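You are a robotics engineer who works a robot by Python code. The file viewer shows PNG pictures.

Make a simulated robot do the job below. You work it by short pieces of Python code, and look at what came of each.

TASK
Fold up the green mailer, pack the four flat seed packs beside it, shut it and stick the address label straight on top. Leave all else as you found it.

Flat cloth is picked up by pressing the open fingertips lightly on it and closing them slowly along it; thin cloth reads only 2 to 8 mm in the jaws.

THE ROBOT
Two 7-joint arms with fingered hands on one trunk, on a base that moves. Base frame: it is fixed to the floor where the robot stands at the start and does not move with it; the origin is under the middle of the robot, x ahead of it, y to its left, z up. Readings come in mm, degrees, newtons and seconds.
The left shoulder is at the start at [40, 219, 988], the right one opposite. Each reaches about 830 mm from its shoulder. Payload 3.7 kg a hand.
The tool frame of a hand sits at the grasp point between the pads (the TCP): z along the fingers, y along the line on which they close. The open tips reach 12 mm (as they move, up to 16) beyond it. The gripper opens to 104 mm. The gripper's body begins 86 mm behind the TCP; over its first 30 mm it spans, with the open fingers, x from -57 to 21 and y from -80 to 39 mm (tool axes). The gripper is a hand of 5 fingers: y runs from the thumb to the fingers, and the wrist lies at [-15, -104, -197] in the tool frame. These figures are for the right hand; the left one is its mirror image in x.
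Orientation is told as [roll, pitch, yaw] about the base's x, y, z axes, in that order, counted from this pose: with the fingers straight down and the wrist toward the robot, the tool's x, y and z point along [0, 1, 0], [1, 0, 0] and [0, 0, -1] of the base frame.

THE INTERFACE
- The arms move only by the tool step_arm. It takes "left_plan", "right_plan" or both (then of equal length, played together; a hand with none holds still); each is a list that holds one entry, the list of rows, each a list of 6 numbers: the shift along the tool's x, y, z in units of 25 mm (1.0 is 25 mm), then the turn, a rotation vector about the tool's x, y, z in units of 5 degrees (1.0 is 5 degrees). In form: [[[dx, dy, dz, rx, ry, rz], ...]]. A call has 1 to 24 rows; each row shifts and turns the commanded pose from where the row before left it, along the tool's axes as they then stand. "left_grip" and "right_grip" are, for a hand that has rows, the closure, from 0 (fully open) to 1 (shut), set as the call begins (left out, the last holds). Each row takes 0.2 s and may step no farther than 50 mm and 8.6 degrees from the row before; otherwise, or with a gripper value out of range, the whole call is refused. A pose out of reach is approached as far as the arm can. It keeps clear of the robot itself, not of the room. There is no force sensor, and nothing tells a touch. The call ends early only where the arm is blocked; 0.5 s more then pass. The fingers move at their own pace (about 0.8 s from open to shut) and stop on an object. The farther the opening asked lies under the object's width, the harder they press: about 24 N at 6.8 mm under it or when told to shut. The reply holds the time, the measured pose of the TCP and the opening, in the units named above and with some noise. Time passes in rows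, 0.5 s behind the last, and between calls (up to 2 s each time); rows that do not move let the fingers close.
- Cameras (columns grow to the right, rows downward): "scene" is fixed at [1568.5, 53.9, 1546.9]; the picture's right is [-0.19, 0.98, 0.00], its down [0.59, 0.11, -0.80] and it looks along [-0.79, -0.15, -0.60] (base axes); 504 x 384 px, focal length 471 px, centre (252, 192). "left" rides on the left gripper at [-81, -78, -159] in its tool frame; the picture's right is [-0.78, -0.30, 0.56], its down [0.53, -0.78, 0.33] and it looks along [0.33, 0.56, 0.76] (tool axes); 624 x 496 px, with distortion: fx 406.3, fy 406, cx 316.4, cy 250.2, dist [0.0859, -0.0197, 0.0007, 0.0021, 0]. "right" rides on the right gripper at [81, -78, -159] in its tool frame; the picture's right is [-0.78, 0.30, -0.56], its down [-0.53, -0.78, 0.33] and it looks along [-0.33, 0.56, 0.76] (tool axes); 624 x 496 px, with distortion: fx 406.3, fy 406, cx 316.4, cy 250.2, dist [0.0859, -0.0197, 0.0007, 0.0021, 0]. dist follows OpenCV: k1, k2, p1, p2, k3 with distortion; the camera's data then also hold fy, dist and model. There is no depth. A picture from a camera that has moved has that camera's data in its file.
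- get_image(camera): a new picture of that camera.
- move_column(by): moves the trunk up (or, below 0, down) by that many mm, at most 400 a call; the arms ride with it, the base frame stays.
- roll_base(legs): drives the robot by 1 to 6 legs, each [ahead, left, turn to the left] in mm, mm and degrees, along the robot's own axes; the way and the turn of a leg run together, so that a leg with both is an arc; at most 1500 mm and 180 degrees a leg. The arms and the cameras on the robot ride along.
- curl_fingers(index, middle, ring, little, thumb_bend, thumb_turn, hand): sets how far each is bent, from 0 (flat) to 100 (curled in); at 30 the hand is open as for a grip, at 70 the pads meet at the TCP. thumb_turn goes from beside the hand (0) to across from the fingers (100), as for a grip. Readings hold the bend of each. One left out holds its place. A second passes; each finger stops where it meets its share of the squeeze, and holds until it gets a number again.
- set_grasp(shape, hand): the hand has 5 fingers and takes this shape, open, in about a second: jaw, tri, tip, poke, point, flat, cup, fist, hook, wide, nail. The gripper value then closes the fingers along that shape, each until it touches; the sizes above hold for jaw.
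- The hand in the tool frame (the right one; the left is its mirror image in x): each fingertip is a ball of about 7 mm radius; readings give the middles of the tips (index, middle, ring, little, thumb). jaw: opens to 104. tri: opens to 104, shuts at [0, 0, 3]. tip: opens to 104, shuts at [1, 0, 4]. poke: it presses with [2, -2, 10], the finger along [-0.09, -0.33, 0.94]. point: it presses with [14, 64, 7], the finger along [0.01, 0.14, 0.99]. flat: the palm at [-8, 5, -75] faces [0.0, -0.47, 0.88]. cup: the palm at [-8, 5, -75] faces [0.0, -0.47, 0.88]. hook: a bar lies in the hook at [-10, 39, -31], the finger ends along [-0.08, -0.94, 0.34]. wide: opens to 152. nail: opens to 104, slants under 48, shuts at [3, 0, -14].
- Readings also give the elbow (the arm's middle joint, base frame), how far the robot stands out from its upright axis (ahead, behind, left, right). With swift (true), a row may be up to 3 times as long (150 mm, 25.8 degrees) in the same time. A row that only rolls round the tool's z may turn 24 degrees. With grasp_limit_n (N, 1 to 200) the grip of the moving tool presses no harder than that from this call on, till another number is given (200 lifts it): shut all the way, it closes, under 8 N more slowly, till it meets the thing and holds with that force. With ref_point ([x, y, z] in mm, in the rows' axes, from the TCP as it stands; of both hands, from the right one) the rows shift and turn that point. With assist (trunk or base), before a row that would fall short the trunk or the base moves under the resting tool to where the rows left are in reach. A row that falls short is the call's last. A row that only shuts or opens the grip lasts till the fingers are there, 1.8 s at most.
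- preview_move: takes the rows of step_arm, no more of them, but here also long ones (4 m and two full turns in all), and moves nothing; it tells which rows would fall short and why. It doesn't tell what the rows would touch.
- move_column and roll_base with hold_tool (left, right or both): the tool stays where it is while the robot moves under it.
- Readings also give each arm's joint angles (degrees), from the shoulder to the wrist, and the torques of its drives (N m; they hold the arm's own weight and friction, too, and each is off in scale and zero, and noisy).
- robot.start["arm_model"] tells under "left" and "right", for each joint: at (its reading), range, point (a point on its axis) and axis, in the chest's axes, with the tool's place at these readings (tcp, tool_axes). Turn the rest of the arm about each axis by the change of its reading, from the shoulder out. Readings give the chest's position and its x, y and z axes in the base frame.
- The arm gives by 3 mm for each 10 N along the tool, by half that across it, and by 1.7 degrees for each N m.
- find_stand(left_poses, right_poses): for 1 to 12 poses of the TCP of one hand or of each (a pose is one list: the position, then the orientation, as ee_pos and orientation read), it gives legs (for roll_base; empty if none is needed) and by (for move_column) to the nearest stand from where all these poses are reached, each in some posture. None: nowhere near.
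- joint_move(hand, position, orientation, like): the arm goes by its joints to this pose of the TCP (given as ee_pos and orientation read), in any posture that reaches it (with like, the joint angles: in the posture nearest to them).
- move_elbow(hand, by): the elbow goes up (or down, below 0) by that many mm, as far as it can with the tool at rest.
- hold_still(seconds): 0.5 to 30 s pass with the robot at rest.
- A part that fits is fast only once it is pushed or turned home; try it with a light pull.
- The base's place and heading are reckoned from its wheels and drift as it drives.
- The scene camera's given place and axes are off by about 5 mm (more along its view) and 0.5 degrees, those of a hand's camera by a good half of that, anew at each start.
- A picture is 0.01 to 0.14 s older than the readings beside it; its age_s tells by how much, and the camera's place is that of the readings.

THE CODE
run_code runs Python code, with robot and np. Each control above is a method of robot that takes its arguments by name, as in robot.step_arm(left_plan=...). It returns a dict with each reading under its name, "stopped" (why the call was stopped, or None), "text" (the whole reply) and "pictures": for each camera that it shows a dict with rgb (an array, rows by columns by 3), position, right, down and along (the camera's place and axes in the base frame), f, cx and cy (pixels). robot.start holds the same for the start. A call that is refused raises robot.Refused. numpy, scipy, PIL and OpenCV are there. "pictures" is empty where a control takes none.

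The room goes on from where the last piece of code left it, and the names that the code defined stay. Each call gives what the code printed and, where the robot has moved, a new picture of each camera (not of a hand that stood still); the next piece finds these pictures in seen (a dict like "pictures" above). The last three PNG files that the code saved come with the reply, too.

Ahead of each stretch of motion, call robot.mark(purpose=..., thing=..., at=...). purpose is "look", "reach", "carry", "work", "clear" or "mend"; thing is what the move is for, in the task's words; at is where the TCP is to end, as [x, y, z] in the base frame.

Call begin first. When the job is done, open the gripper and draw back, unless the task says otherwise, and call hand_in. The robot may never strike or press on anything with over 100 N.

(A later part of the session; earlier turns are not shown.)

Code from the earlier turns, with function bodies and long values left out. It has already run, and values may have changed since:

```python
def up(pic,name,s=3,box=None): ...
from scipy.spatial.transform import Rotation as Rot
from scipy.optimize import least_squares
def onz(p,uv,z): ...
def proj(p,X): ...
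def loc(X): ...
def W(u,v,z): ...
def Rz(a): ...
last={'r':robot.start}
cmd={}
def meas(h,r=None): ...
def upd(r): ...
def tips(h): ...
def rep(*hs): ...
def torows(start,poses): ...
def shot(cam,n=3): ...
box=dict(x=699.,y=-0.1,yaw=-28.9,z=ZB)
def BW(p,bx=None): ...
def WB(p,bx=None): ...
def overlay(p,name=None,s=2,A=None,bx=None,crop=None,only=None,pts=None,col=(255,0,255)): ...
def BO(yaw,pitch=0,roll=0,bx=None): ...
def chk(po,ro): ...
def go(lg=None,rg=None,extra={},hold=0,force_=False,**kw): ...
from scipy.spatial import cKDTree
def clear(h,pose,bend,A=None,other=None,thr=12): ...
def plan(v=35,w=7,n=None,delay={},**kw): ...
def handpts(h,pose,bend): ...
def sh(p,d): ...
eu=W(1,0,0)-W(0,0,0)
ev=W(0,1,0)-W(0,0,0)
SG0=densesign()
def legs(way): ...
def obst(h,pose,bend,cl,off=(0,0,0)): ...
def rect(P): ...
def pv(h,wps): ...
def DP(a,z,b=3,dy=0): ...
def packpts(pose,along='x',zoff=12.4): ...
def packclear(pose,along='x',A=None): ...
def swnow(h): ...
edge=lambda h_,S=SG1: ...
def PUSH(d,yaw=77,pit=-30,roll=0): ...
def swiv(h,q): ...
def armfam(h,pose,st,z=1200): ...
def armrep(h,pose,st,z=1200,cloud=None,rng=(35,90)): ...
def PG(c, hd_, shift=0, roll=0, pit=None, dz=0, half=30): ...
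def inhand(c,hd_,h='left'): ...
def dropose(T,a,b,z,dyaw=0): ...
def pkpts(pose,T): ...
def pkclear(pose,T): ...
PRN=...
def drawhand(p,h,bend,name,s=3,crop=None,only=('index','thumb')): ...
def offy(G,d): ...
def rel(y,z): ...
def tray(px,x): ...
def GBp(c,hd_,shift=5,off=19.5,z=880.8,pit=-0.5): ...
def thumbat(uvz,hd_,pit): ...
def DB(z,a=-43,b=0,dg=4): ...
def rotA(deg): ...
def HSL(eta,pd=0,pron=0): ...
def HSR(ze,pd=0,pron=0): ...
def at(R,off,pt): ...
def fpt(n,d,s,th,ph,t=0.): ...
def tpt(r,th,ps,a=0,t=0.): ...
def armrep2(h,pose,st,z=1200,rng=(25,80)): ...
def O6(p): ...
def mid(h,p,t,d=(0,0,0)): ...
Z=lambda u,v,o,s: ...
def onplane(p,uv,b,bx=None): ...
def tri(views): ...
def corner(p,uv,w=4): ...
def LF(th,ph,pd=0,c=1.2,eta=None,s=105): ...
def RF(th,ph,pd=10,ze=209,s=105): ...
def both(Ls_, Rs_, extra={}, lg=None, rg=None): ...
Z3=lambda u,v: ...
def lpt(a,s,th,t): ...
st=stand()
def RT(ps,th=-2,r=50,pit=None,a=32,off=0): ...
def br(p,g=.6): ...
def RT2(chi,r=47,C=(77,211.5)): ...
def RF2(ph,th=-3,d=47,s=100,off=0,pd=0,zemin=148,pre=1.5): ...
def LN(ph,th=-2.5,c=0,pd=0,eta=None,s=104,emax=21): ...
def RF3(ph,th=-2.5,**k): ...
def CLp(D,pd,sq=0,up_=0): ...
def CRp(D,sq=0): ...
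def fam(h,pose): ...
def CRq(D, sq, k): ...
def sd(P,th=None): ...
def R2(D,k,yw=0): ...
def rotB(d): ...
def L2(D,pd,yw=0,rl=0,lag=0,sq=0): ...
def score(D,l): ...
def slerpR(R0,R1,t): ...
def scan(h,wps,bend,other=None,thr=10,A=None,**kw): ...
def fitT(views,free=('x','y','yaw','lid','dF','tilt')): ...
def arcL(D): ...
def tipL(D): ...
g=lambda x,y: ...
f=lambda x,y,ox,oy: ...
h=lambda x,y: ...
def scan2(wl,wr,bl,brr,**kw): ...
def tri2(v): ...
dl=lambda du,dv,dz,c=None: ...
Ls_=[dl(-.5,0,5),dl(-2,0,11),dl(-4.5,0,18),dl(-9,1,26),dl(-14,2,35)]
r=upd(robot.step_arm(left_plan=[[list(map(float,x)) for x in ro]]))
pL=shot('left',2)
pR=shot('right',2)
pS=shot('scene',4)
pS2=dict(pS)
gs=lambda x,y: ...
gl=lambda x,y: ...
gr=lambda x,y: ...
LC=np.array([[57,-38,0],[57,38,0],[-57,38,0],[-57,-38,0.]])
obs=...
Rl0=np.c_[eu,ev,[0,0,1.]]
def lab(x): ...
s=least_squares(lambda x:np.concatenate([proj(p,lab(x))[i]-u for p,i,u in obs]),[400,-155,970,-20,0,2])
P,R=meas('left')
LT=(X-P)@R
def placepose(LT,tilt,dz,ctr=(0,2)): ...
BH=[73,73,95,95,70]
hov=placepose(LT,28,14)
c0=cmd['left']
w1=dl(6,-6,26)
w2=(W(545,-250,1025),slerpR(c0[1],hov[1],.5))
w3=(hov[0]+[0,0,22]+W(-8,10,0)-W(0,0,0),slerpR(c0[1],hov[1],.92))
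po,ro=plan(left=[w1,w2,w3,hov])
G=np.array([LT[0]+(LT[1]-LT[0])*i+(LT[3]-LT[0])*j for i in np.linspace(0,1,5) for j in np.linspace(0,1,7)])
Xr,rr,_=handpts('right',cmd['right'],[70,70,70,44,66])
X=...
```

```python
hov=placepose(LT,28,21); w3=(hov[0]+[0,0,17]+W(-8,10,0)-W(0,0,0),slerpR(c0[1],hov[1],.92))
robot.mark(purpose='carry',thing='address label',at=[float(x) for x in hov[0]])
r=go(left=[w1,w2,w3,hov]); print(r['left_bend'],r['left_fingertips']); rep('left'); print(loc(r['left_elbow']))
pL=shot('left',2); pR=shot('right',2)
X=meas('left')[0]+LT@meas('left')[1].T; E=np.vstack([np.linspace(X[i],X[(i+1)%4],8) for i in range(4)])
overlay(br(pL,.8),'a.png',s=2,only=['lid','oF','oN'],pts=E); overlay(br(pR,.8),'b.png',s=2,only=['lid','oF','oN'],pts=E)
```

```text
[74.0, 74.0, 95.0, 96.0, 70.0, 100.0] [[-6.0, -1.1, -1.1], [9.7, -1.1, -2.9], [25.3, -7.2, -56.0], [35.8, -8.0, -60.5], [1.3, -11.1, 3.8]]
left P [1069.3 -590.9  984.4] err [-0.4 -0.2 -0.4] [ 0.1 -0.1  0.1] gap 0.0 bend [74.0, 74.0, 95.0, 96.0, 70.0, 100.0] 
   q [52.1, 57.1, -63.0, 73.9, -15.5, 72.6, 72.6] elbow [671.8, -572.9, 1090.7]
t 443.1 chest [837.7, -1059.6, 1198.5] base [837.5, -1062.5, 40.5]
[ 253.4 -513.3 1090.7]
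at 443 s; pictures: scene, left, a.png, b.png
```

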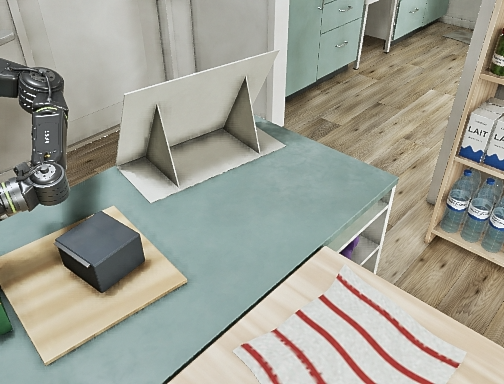

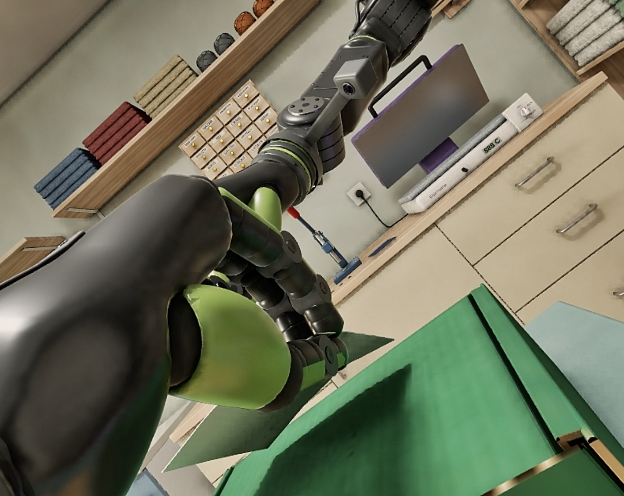

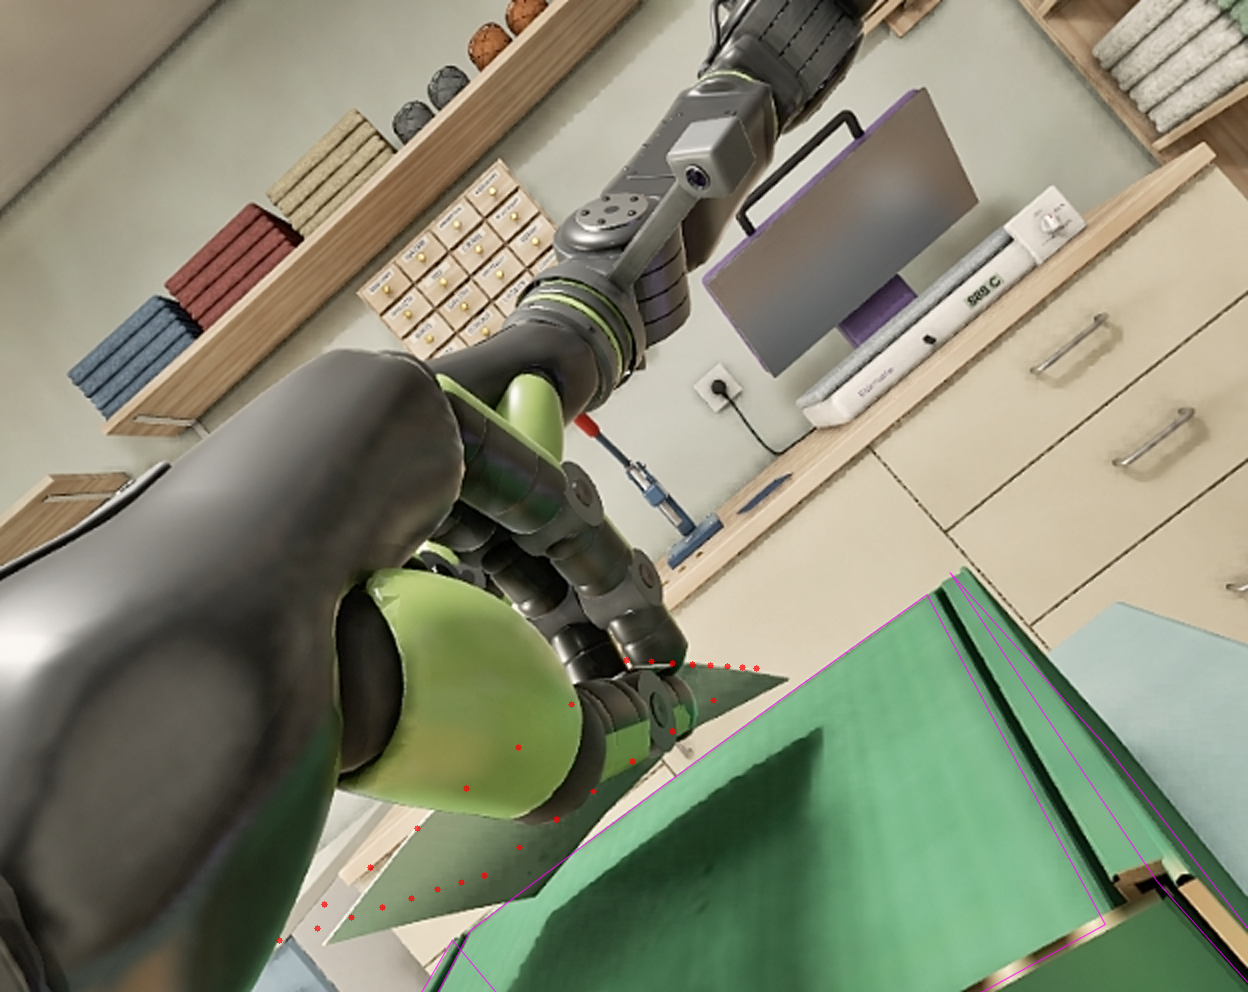

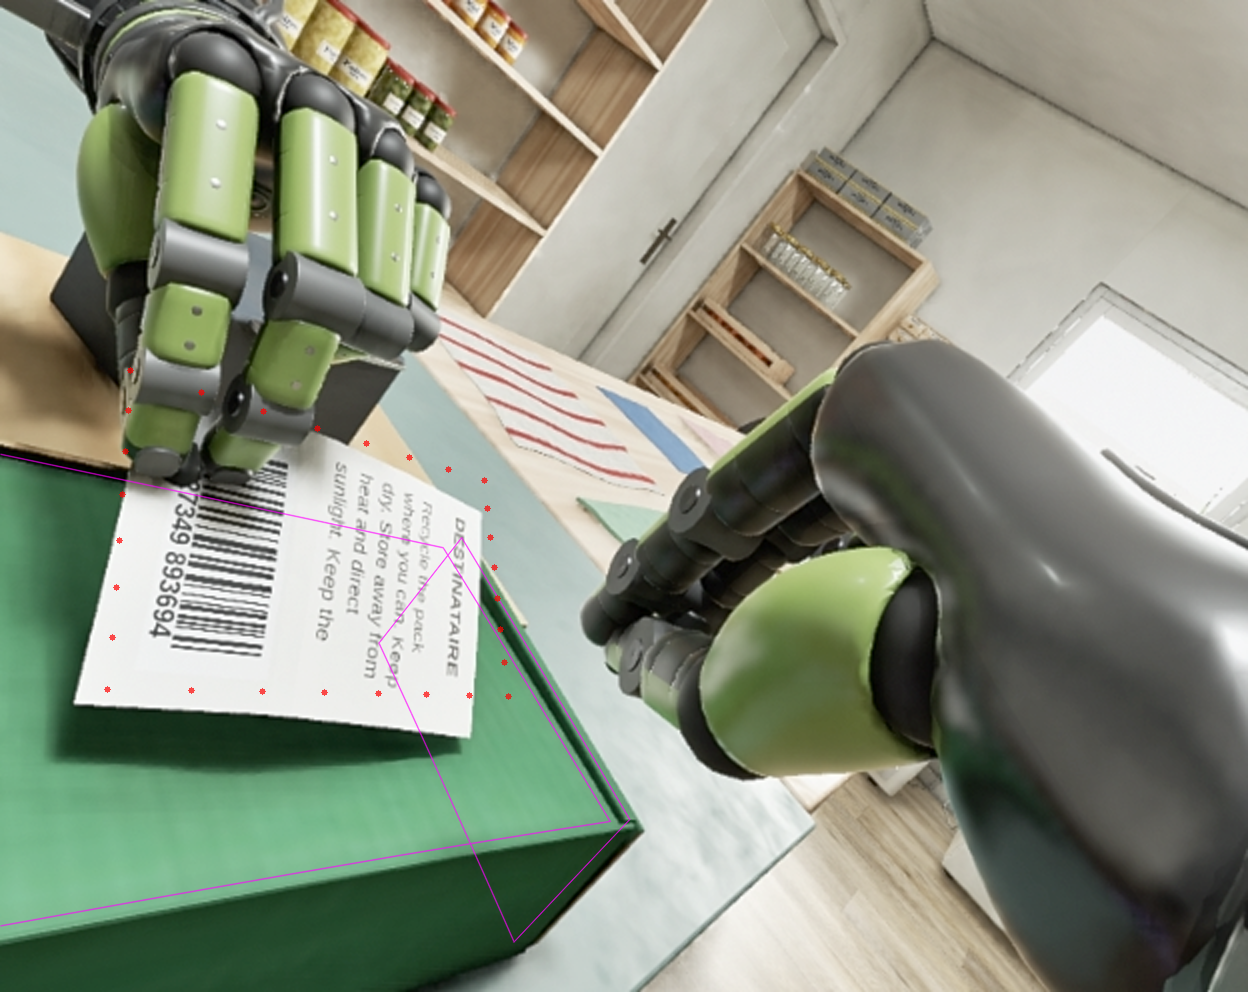

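```python
g2=lambda x,y:(x/2-.25,y/2-.25)
up(br(pL,.7),'a.png',6,(150,390,330,496))
def tb(v):
    X=tri(v); return WB(X).round(1),[np.round(proj(p,X[None])[0]-u,1).tolist() for p,u in v]
print('front far',tb([(pL,g2(789,678)),(pR,g2(75,704))]))
print('rear far',tb([(pL,g2(535,897)),(pR,g2(470,738))]))
print('rear near',tb([(pL,g2(322,945)),(pR,g2(481,511))]))
print('box back N',tb([(pL,g2(462,933)),(pR,g2(642,828))]))
print('L: back F, front F, back N',[WB(onz(pL,g2(*u),863.3+70)).round(1) for u in [(965,566),(1186,877),(462,933)]])
print('R: back N, back mid',[WB(onz(pR,g2(*u),863.3+70)).round(1) for u in [(642,828),(0,941)]])
print(WB(pL['position']),WB(pR['position']),WB(tips('left')))
```

```text
front far (array([61.7, 38.8, 82.4]), [[-2.8, 0.4], [-4.8, 1.6]])
rear far (array([-50.7,  43. ,  73.3]), [[-0.9, -0.2], [-0.8, 0.7]])
rear near (array([-56.9, -19.6, 116.6]), [[-0.9, -0.3], [-0.5, 0.5]])
box back N (array([-114.5,   79.7,   67.8]), [[-2.6, -0.8], [-2.2, 2.2]])
L: back F, front F, back N [array([118.6,  65.2,  70. ]), array([117.2, -78.6,  70. ]), array([-102.1,   67.4,   70. ])]
R: back N, back mid [array([-114.8,   79.6,   70. ]), array([70.1, 77.9, 70. ])]
[ 125.2 -184.4  149.7] [135.5 167.3 228.7] [[ 54.6  -7.5 120.3]
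 [ 39.   -8.  123.1]
 [ 23.8 -52.5 152.8]
 [ 13.4 -55.9 156.1]
 [ 46.   -9.4 110.2]]
at 443 s; pictures: a.png
```

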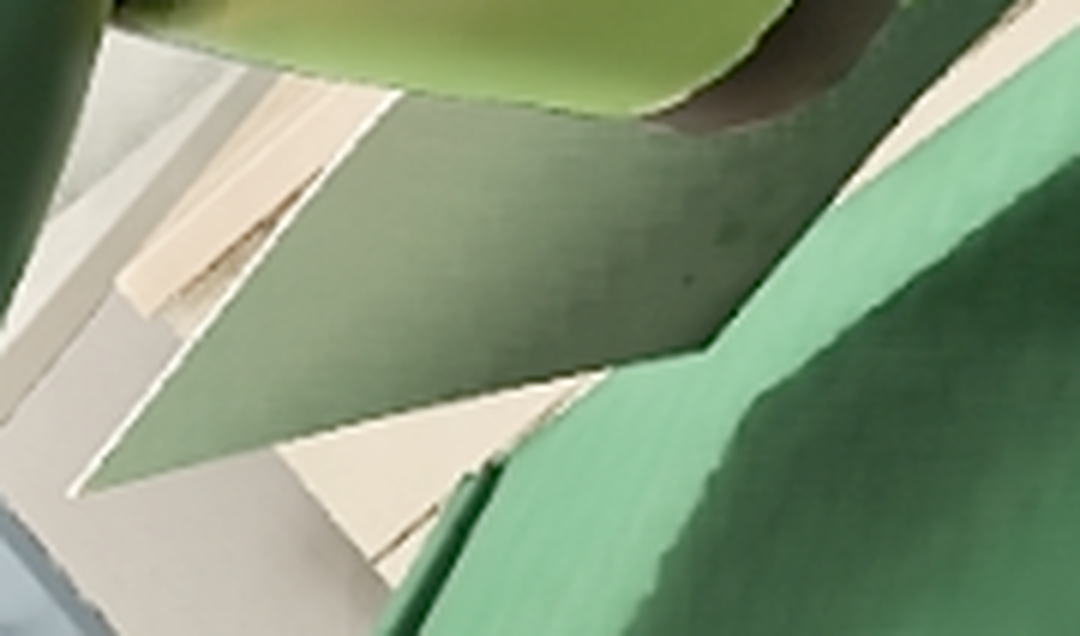

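```python
c0=cmd['left']; mE=BW([5.5,40.9,77.9])
def adj(dy,dr,d):
    Rr=Rz(dy)@rotB(dr); return (mE+Rz(box['yaw'])@np.array(d,float)+Rr@(c0[0]-mE),Rr@c0[1])
print(WB(mE+Rz(1.6)@rotB(4.6)@(BW([61.7,38.8,82.4])-mE)),WB(mE+Rz(1.6)@rotB(4.6)@(BW([-50.7,43,73.3])-mE)))
la=adj(1.6,4.6,(-4,.5,-2)); lb=adj(1.6,4.6,(-4,.5,-12.5))
print(WB(lb[0]),clear('left',lb,BH,thr=20),obst('left',lb,BH,PRN))
FRc=np.array(last['r']['right_fingertips']); BRc=[71,71,71,44,66]
for yw,pt in ((236,-15),(245,-15),(245,-25)):
    p=at(BO(yw,pt),(0,-5,4),(-12,31,79)); print(yw,pt,WB(p[0]+FRc@p[1].T).round(0).tolist(),clear('right',p,BRc,None,(lb,BH),15),pv('right',[sh(p,(0,5,20)),p])[1])
```

```text
[61.9 40.4 77.9] [-50.9  41.4  77.8]
[ 49.   -3.7 105.4] [] ('wrist', 33)
236 -15 [[-10.0, 20.0, 81.0], [-24.0, 32.0, 82.0], [-38.0, 40.0, 85.0], [-70.0, 22.0, 105.0], [-16.0, 28.0, 84.0]] ['thumb2~lid 1', 'index1~other ring1 27'] ['every row is in reach']
245 -15 [[-8.0, 21.0, 81.0], [-24.0, 30.0, 82.0], [-40.0, 36.0, 85.0], [-68.0, 13.0, 105.0], [-15.0, 27.0, 84.0]] ['thumb2~lid 1', 'index1~other ring1 27'] ['every row is in reach']
245 -25 [[-8.0, 21.0, 82.0], [-24.0, 31.0, 83.0], [-39.0, 37.0, 86.0], [-66.0, 18.0, 112.0], [-15.0, 28.0, 84.0]] ['thumb2~lid -1', 'index1~other ring1 30'] ['every row is in reach']
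at 443 s; pictures: scene
```

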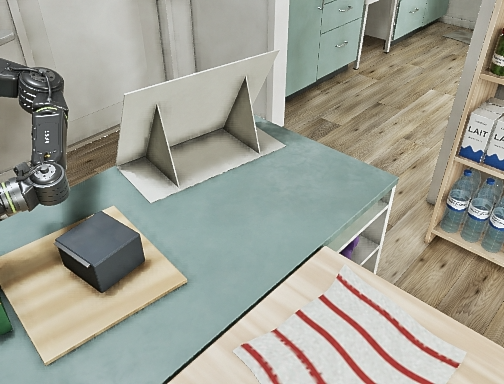

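```python
print(FRc,last['r']['right_bend'])
RP=BO(247,-18); prs=at(RP,FRc[0],(-6,30,77)); hv=sh(prs,(0,6,24))
print(WB(prs[0]+FRc@prs[1].T).round(0).tolist())
po,ro=plan(left=[la,lb],right=[sh(hv,(-3,14,14)),hv],v={'left':4,'right':25}); print(chk(po,ro))
for l,p in zip(po['left'],po['right']): print(WB(l[0]).round(1),WB(p[0]).round(0),clear('right',p,BRc,None,(l,BH),10))
```

```text
[[  7.7   2.8   4.3]
 [-10.6   1.2   2.7]
 [-27.1   3.4   0.3]
 [-43.2  40.2 -11.2]
 [ -1.2   0.9   0.9]] [70.0, 71.0, 71.0, 46.0, 74.0, 100.0]
[[-6.0, 30.0, 77.0], [-22.0, 39.0, 78.0], [-38.0, 44.0, 81.0], [-65.0, 22.0, 103.0], [-13.0, 36.0, 80.0]]
(6, ['every row is in reach'])
[ 48.6  -4.8 120. ] [-23.  77. 151.] []
[ 48.9  -3.8 116.9] [-22.  73. 144.] []
[ 49.   -3.7 113.7] [-19.  68. 135.] []
[ 49.   -3.7 110.5] [-16.  61. 124.] []
[ 49.   -3.7 107.1] [-13.  51. 112.] []
[ 49.   -3.7 105.4] [-12.  43. 104.] []
at 443 s; pictures: scene
```

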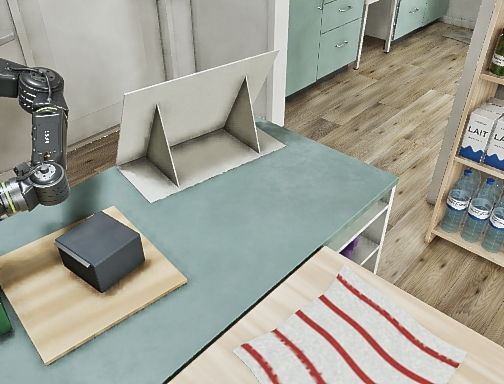

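```python
robot.mark(purpose='carry',thing='address label',at=[float(x) for x in lb[0]])
r=go(left=[la,lb],right=[sh(hv,(-3,14,14)),hv],v={'left':4,'right':25}); print(r['left_fingertips'],r['right_fingertips']); rep()
pL=shot('left',2); pR=shot('right',2)
T=BW([[1.5+57,41.5,68.5],[1.5-57,41.5,68.5]]); 
overlay(br(pL,.7),'a.png',s=2.6,only=['lid'],pts=np.linspace(T[0],T[1],5),crop=(130,200,600,496)); overlay(br(pR,.8),'b.png',s=2,only=['lid'],pts=np.linspace(T[0],T[1],5))
```

```text
[[-5.0, -0.7, -1.5], [9.7, -1.1, -2.9], [25.3, -7.2, -56.0], [35.8, -8.0, -60.5], [0.9, -12.5, 4.0]] [[7.7, 2.8, 4.3], [-10.6, 1.2, 2.7], [-27.1, 3.4, 0.3], [-43.2, 40.2, -11.2], [-1.2, 0.9, 0.9]]
left P [1070.1 -592.9  968.1] err [-0.5 -0.5 -0.6] [-0.2  0.1 -0.5] gap 0.0 bend [74.0, 74.0, 95.0, 96.0, 70.0, 100.0] 
   q [49.4, 57.1, -62.1, 74.6, -15.8, 70.8, 66.7] elbow [672.7, -576.4, 1082.9]
right P [1146.3 -578.8  968.1] err [0.7 0.  0.6] [ 0.1 -0.2  0.3] gap 0.0 bend [70.0, 71.0, 71.0, 46.0, 74.0, 100.0] 
   q [92.6, 4.5, -109.8, 66.2, 134.0, -22.3, -40.3] elbow [1255.5, -1003.4, 1204.9]
t 444.8 chest [837.5, -1059.1, 1198.5] base [837.5, -1062.5, 40.5]
at 445 s; pictures: scene, right, left, a.png, b.png
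```

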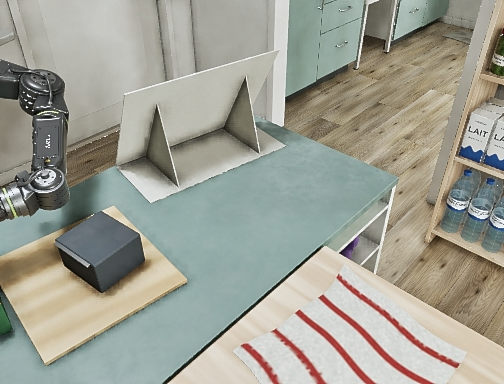

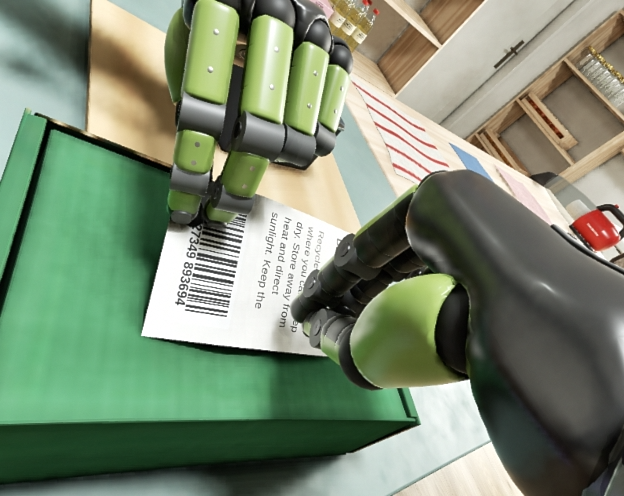

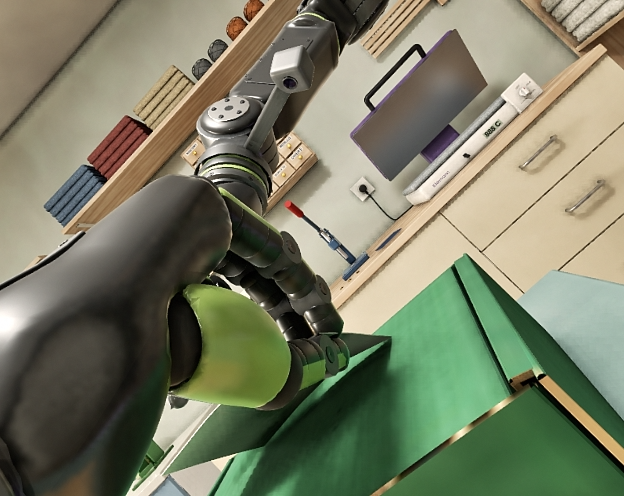

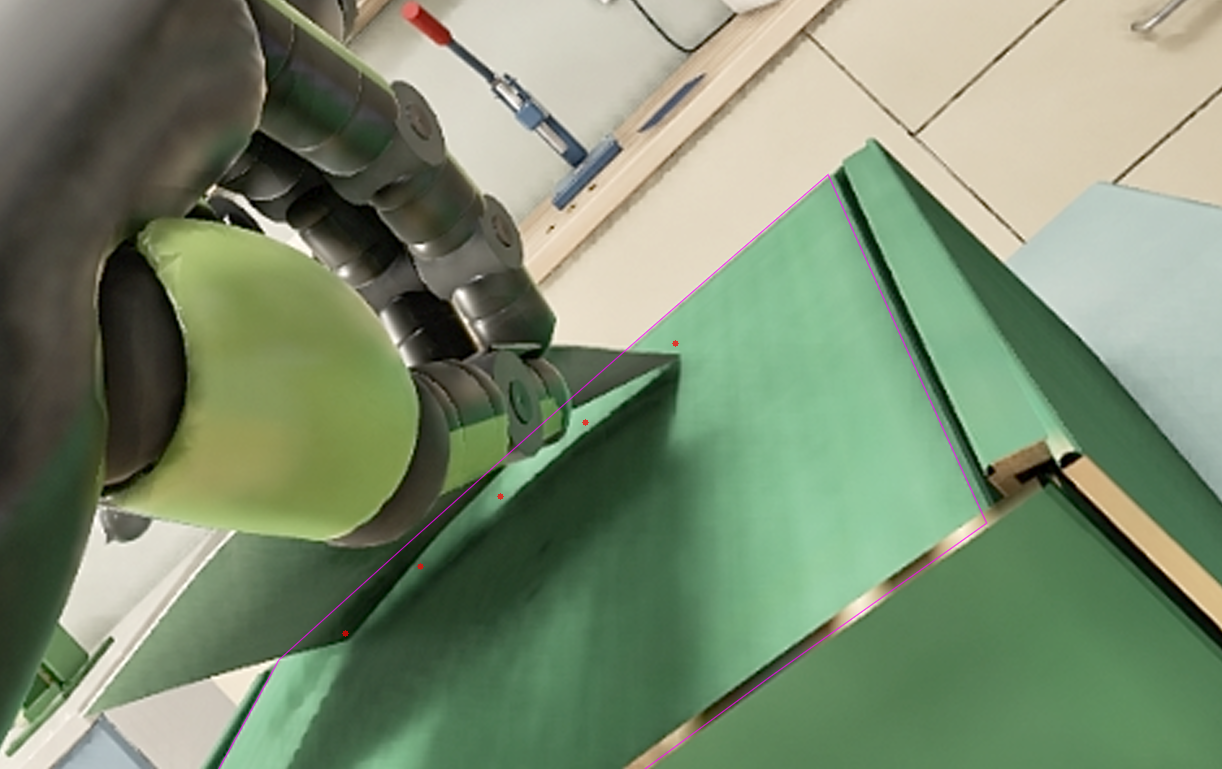

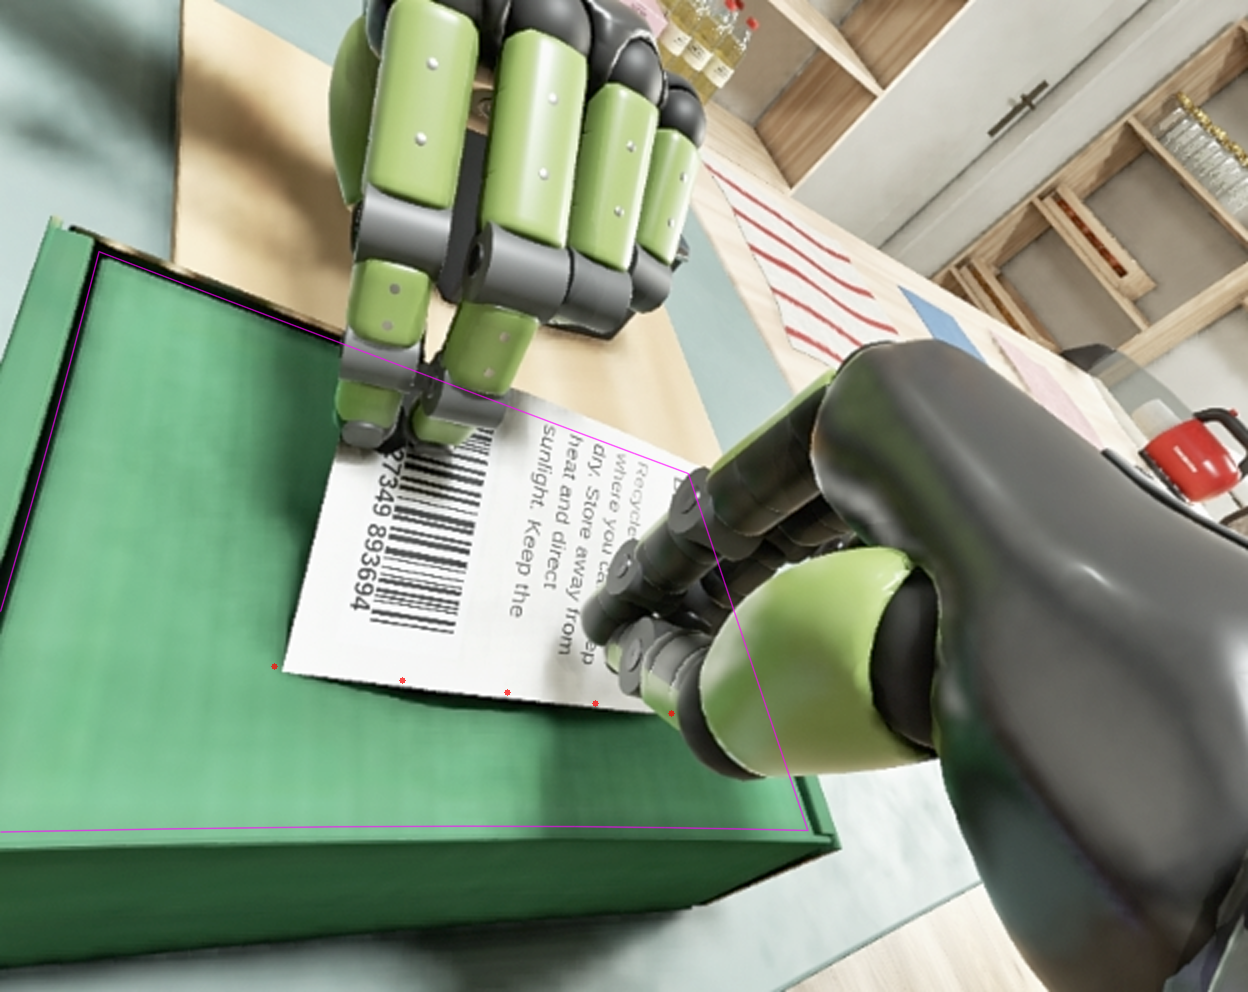

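```python
prs=at(RP,FRc[0],(-6,31.5,73.5)); lc=sh(lb,(0,-1,-3))
Rs_=[sh(prs,(0,3,16)),sh(prs,(0,1,8)),sh(prs,(0,0,3)),prs]; Ls_=[sh(lb,np.array([0,-1,-3])*f) for f in (0,.4,.8,1)]
robot.mark(purpose='work',thing='address label',at=[float(x) for x in prs[0]])
r=both(Ls_,Rs_); print(r['left_fingertips'],r['right_fingertips']); rep(); print(WB(tips('right')),WB(tips('left')))
pL=shot('left',2); pR=shot('right',2)
overlay(br(pL,.7),'a.png',s=2.6,only=[],pts=np.linspace(T[0],T[1],5),crop=(130,200,600,496)); overlay(br(pR,.8),'b.png',s=2,only=['lid'],pts=np.linspace(T[0],T[1],5))
```

```text
[[-4.7, -0.7, -0.5], [12.1, -2.7, -2.7], [25.3, -7.2, -56.0], [35.8, -8.0, -60.5], [0.4, -11.9, 5.6]] [[7.7, 2.8, 4.3], [-10.6, 1.2, 2.7], [-27.1, 3.4, 0.3], [-43.2, 40.2, -11.2], [-2.0, -0.1, 0.3]]
left P [1069.2 -591.9  966.3] err [-0.6 -0.2  0.6] [-0.2  0.1 -0.5] gap 0.0 bend [73.0, 74.0, 95.0, 96.0, 70.0, 100.0] 
   q [49.3, 56.8, -62.1, 74.1, -15.8, 71.0, 66.5] elbow [671.7, -577.5, 1083.8]
right P [1143.5 -577.2  941.6] err [ 1.2 -1.4  1.6] [ 0.2 -0.1  0.3] gap 0.0 bend [70.0, 71.0, 71.0, 46.0, 74.0, 100.0] 
   q [88.7, 3.6, -109.0, 64.0, 132.4, -21.5, -42.1] elbow [1250.5, -998.8, 1184.7]
t 446.1 chest [837.4, -1059.3, 1198.5] base [837.5, -1062.5, 40.5]
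[[ -5.8  33.4  75.1]
 [-21.9  42.3  76.1]
 [-37.6  47.4  79.2]
 [-64.5  24.7 101.6]
 [-13.2  40.8  78. ]] [[ 54.1  -6.  101.9]
 [ 37.4  -8.3 104.8]
 [ 27.9 -52.3 136.4]
 [ 17.8 -55.9 140.5]
 [ 46.7  -7.9  90.5]]
at 446 s; pictures: scene, right, a.png, b.png
```

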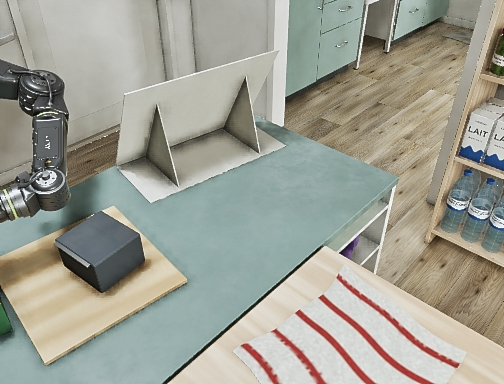

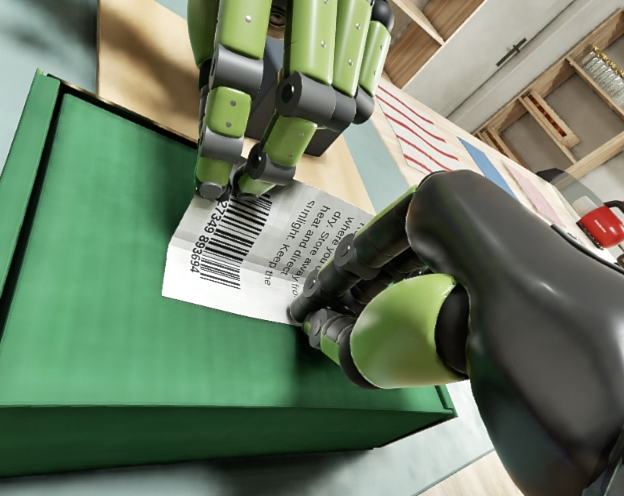

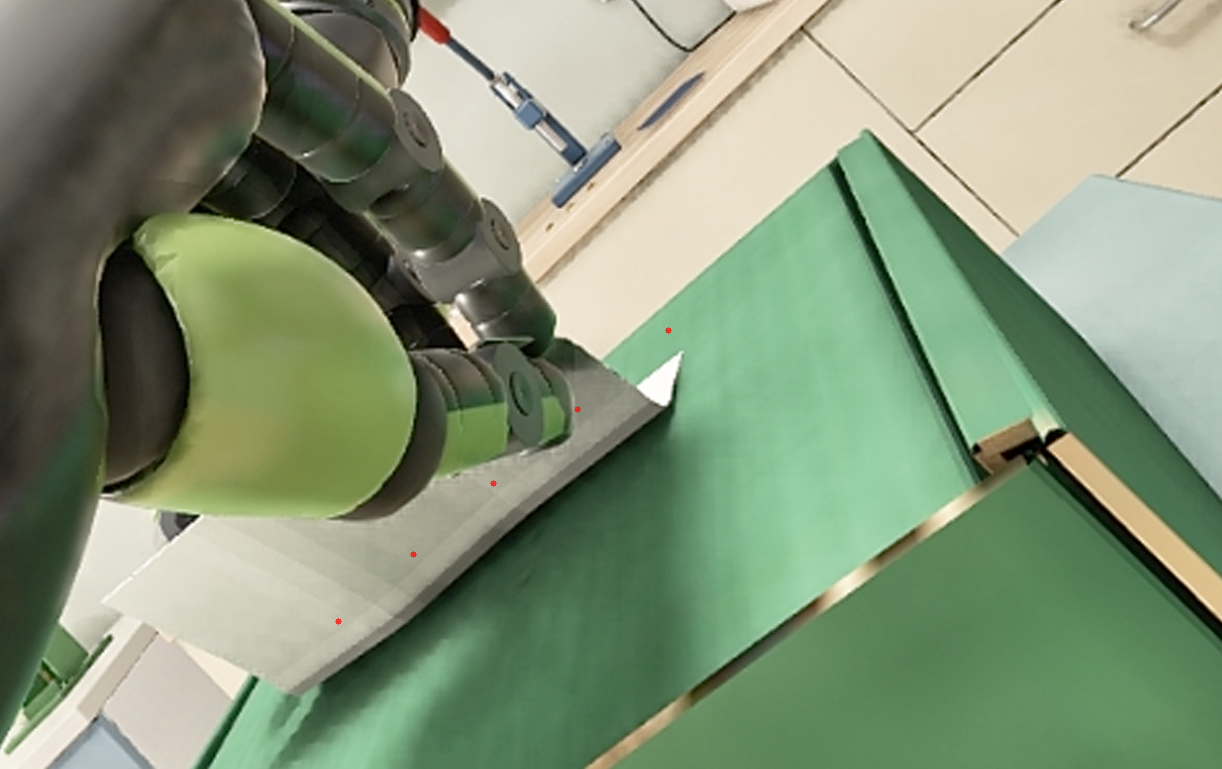

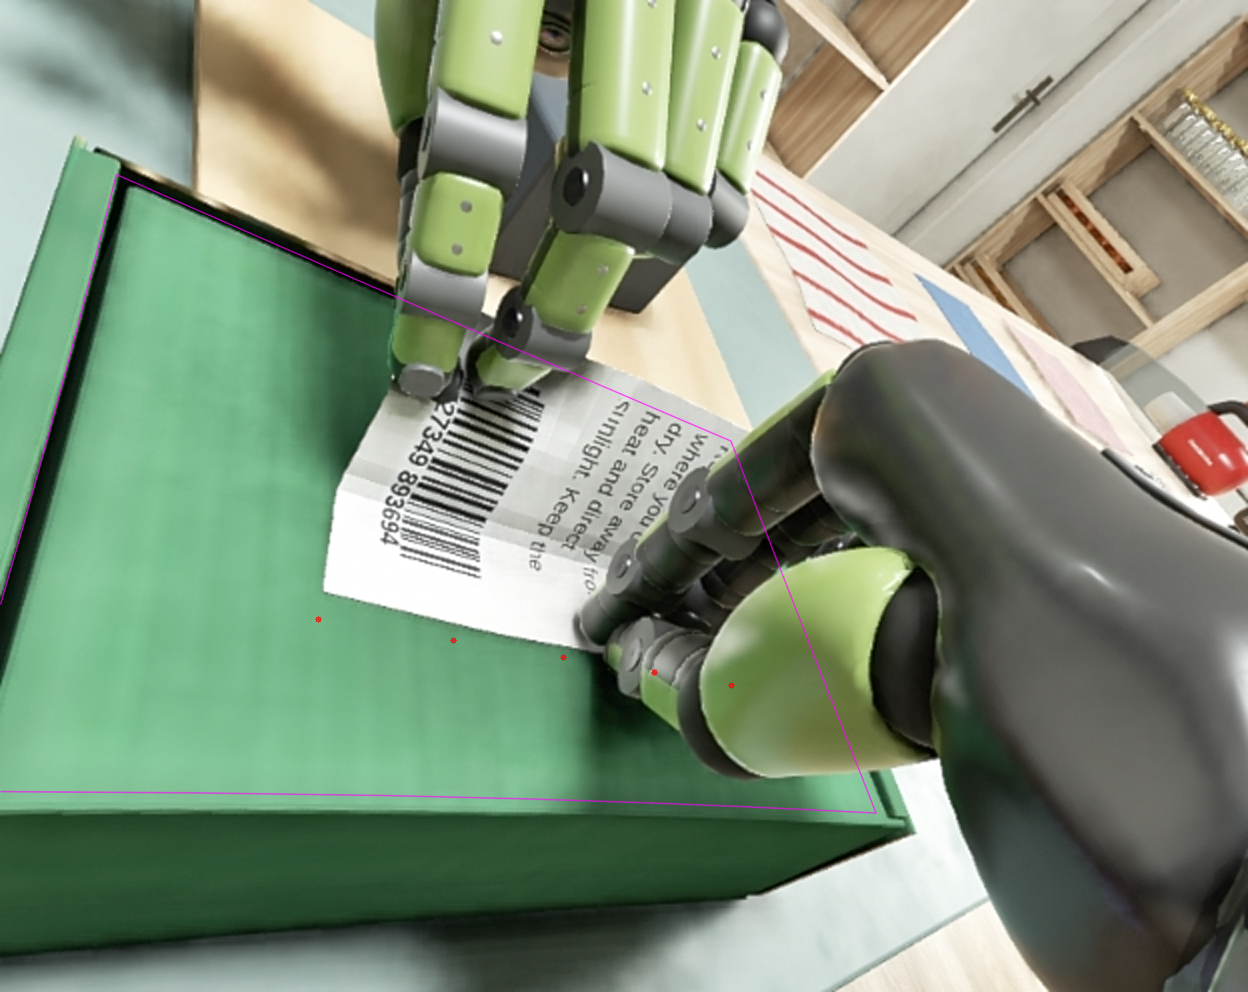

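```python
g26=lambda x,y:(x/2.6+130-.3,y/2.6+200-.3)
print('front far',tb([(pL,g26(683,352)),(pR,g2(323,591))]))
print('bend',tb([(pL,g26(668,405)),(pR,g2(336,490))]),tb([(pL,g26(637,387)),(pR,g2(345,470))]))
print('edge',[WB(onz(pR,g2(*u),863.3+68.5)).round(1) for u in [(323,591),(400,610),(500,634),(595,652),(336,490)]])
print('back edge',[WB(onz(pR,g2(*u),863.3+69.5)).round(1) for u in [(0,812),(400,812),(800,826),(914,831)]])
print('F side',[WB(onz(pR,g2(*u),863.3+70)).round(1) for u in [(76,137),(0,335)]])
print('L rear bend',WB(onz(pL,g26(300,695),863.3+66)))
up(pR,'a.png',5,(140,160,400,350))
```

```text
front far (array([58.2, 34. , 65.5]), [[-3.0, 0.8], [-4.6, 0.9]])
bend (array([56.6,  9.2, 66.7]), [[-3.5, 0.8], [-4.4, 0.8]]) (array([56.2,  7.8, 72.9]), [[-1.4, 0.3], [-1.7, 0.3]])
edge [array([57.7, 35.2, 68.5]), array([41.9, 36.5, 68.5]), array([18.1, 38.2, 68.5]), array([-8.7, 38.6, 68.5]), array([55.5,  9.7, 68.5])]
back edge [array([98.4, 77.1, 69.5]), array([43.5, 77.2, 69.5]), array([-65.2,  78.7,  69.5]), array([-116.2,   79. ,   69.5])]
F side [array([112.8, -67.8,  70. ]), array([114.4,  -4.2,  70. ])]
L rear bend [-62.3  24.   66. ]
at 446 s; pictures: a.png
```

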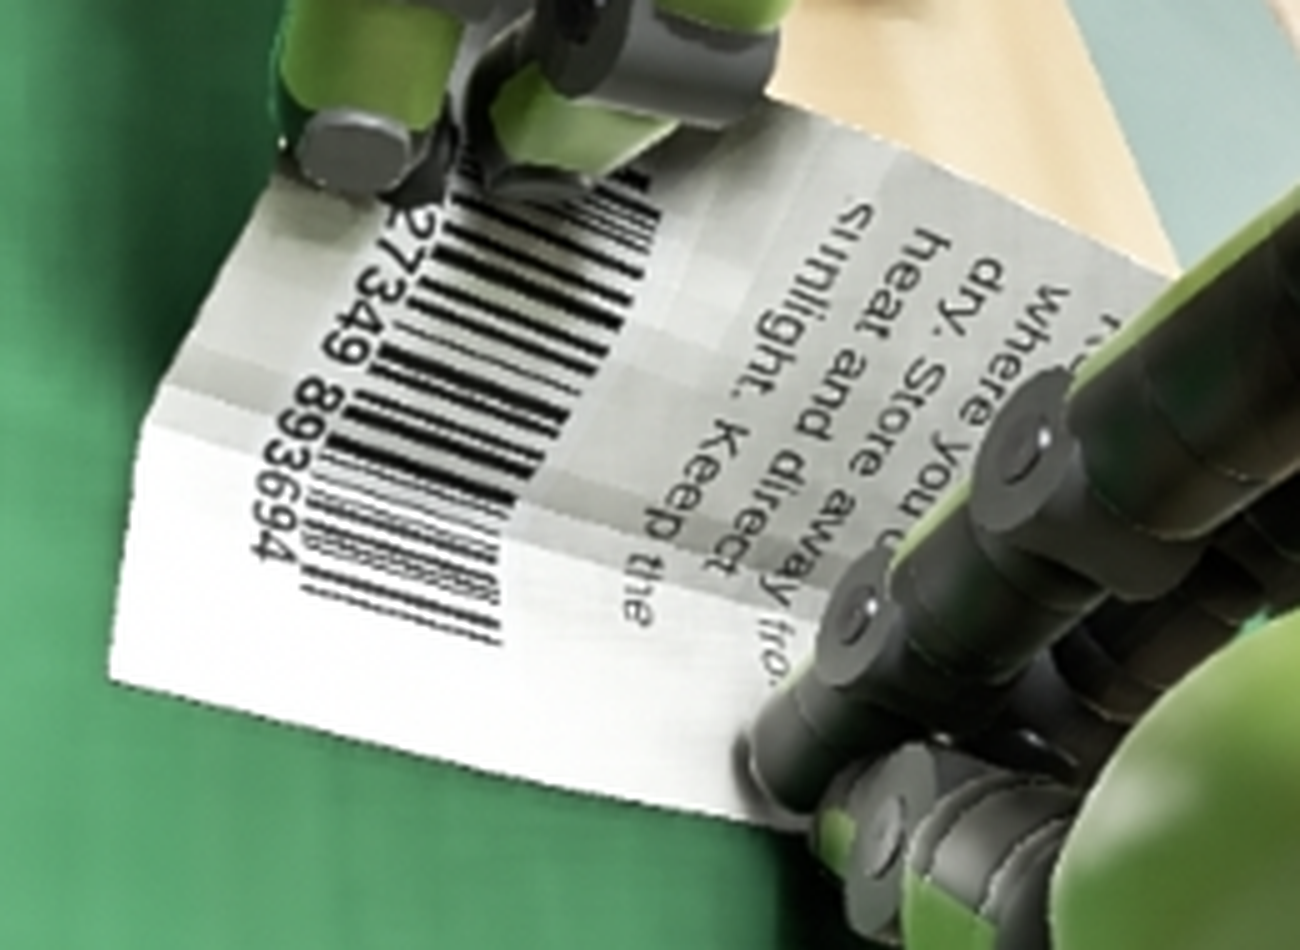

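```python
c0=cmd['left']
Lw=(BW([55,-95,175]),BO(100,-28))
wp=[sh(c0,(1,-22,2)),sh(c0,(4,-48,12)),Lw]
po,ro=plan(left=wp,v=22,delay={'left':2}); print(chk(po,ro))
for p in po['left']: print(WB(p[0]).round(0),clear('left',p,[60,60,95,95,60],None,(cmd['right'],BRc),10),obst('left',p,[60]*5,PRN),obst('left',p,[60]*5,SG0)[1])
```

```text
(10, ['every row is in reach'])
[ 49.  -5. 102.] ['thumb2~lid 9'] ('wrist', 31) 157
[ 49.  -5. 102.] ['thumb2~lid 9'] ('wrist', 31) 157
[ 49. -15. 103.] ['thumb2~lid 9'] ('wrist', 30) 148
[ 51. -35. 106.] [] ('wrist', 31) 130
[ 53. -53. 115.] [] ('wrist', 38) 112
[ 54. -66. 125.] [] ('wrist', 67) 92
[ 55. -78. 136.] [] ('wrist', 98) 76
[ 55. -87. 150.] [] ('thumb2', 120) 66
[ 55. -93. 166.] [] ('thumb2', 129) 71
[ 55. -95. 175.] [] ('thumb2', 133) 79
at 446 s; pictures: scene
```

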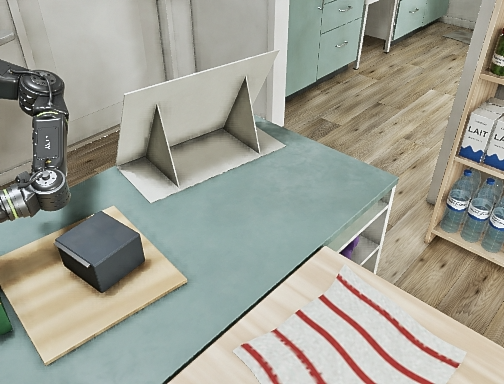

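```python
Lw=(BW([62,-70,160]),BO(105,-28))
wp=[sh(c0,(1,-22,2)),sh(c0,(4,-45,12)),Lw]
robot.mark(purpose='clear',thing='address label',at=[float(x) for x in Lw[0]])
r=go(left=wp,v=22,delay={'left':2},lg=.7); print(r['left_fingertips']); rep(); print(loc(r['left_elbow']))
pL=shot('left',2); pR=shot('right',2)
overlay(br(pL,.7),'a.png',s=2,only=[],pts=np.linspace(T[0],T[1],5)); overlay(br(pR,.9),'b.png',s=2,only=['lid'],pts=np.linspace(T[0],T[1],5))
```

```text
[[-7.6, 22.1, 5.1], [8.7, 22.8, 3.8], [25.3, -7.2, -56.0], [35.8, -8.0, -60.5], [-0.6, -23.4, 3.3]]
left P [1012.3 -557.6 1023.8] err [-0.5 -0.2  0.5] [-0.  -0.2 -0.1] gap 32.1 bend [58.0, 58.0, 95.0, 96.0, 58.0, 100.0] 
   q [62.3, 77.5, -66.3, 98.2, -36.3, 51.3, 107.6] elbow [587.3, -585.0, 1164.4]
right P [1143.8 -577.4  941.4] err [ 1.5 -1.6  1.4] [ 0.1 -0.2  0.3] gap 0.0 bend [71.0, 71.0, 71.0, 46.0, 75.0, 100.0] 
   q [88.6, 3.6, -109.0, 63.9, 132.4, -21.6, -42.2] elbow [1250.5, -998.8, 1184.7]
t 449.5 chest [835.9, -1059.6, 1198.4] base [837.5, -1062.5, 40.5]
[ 185.2 -564.6 1164.4]
at 450 s; pictures: scene, left, a.png, b.png
```

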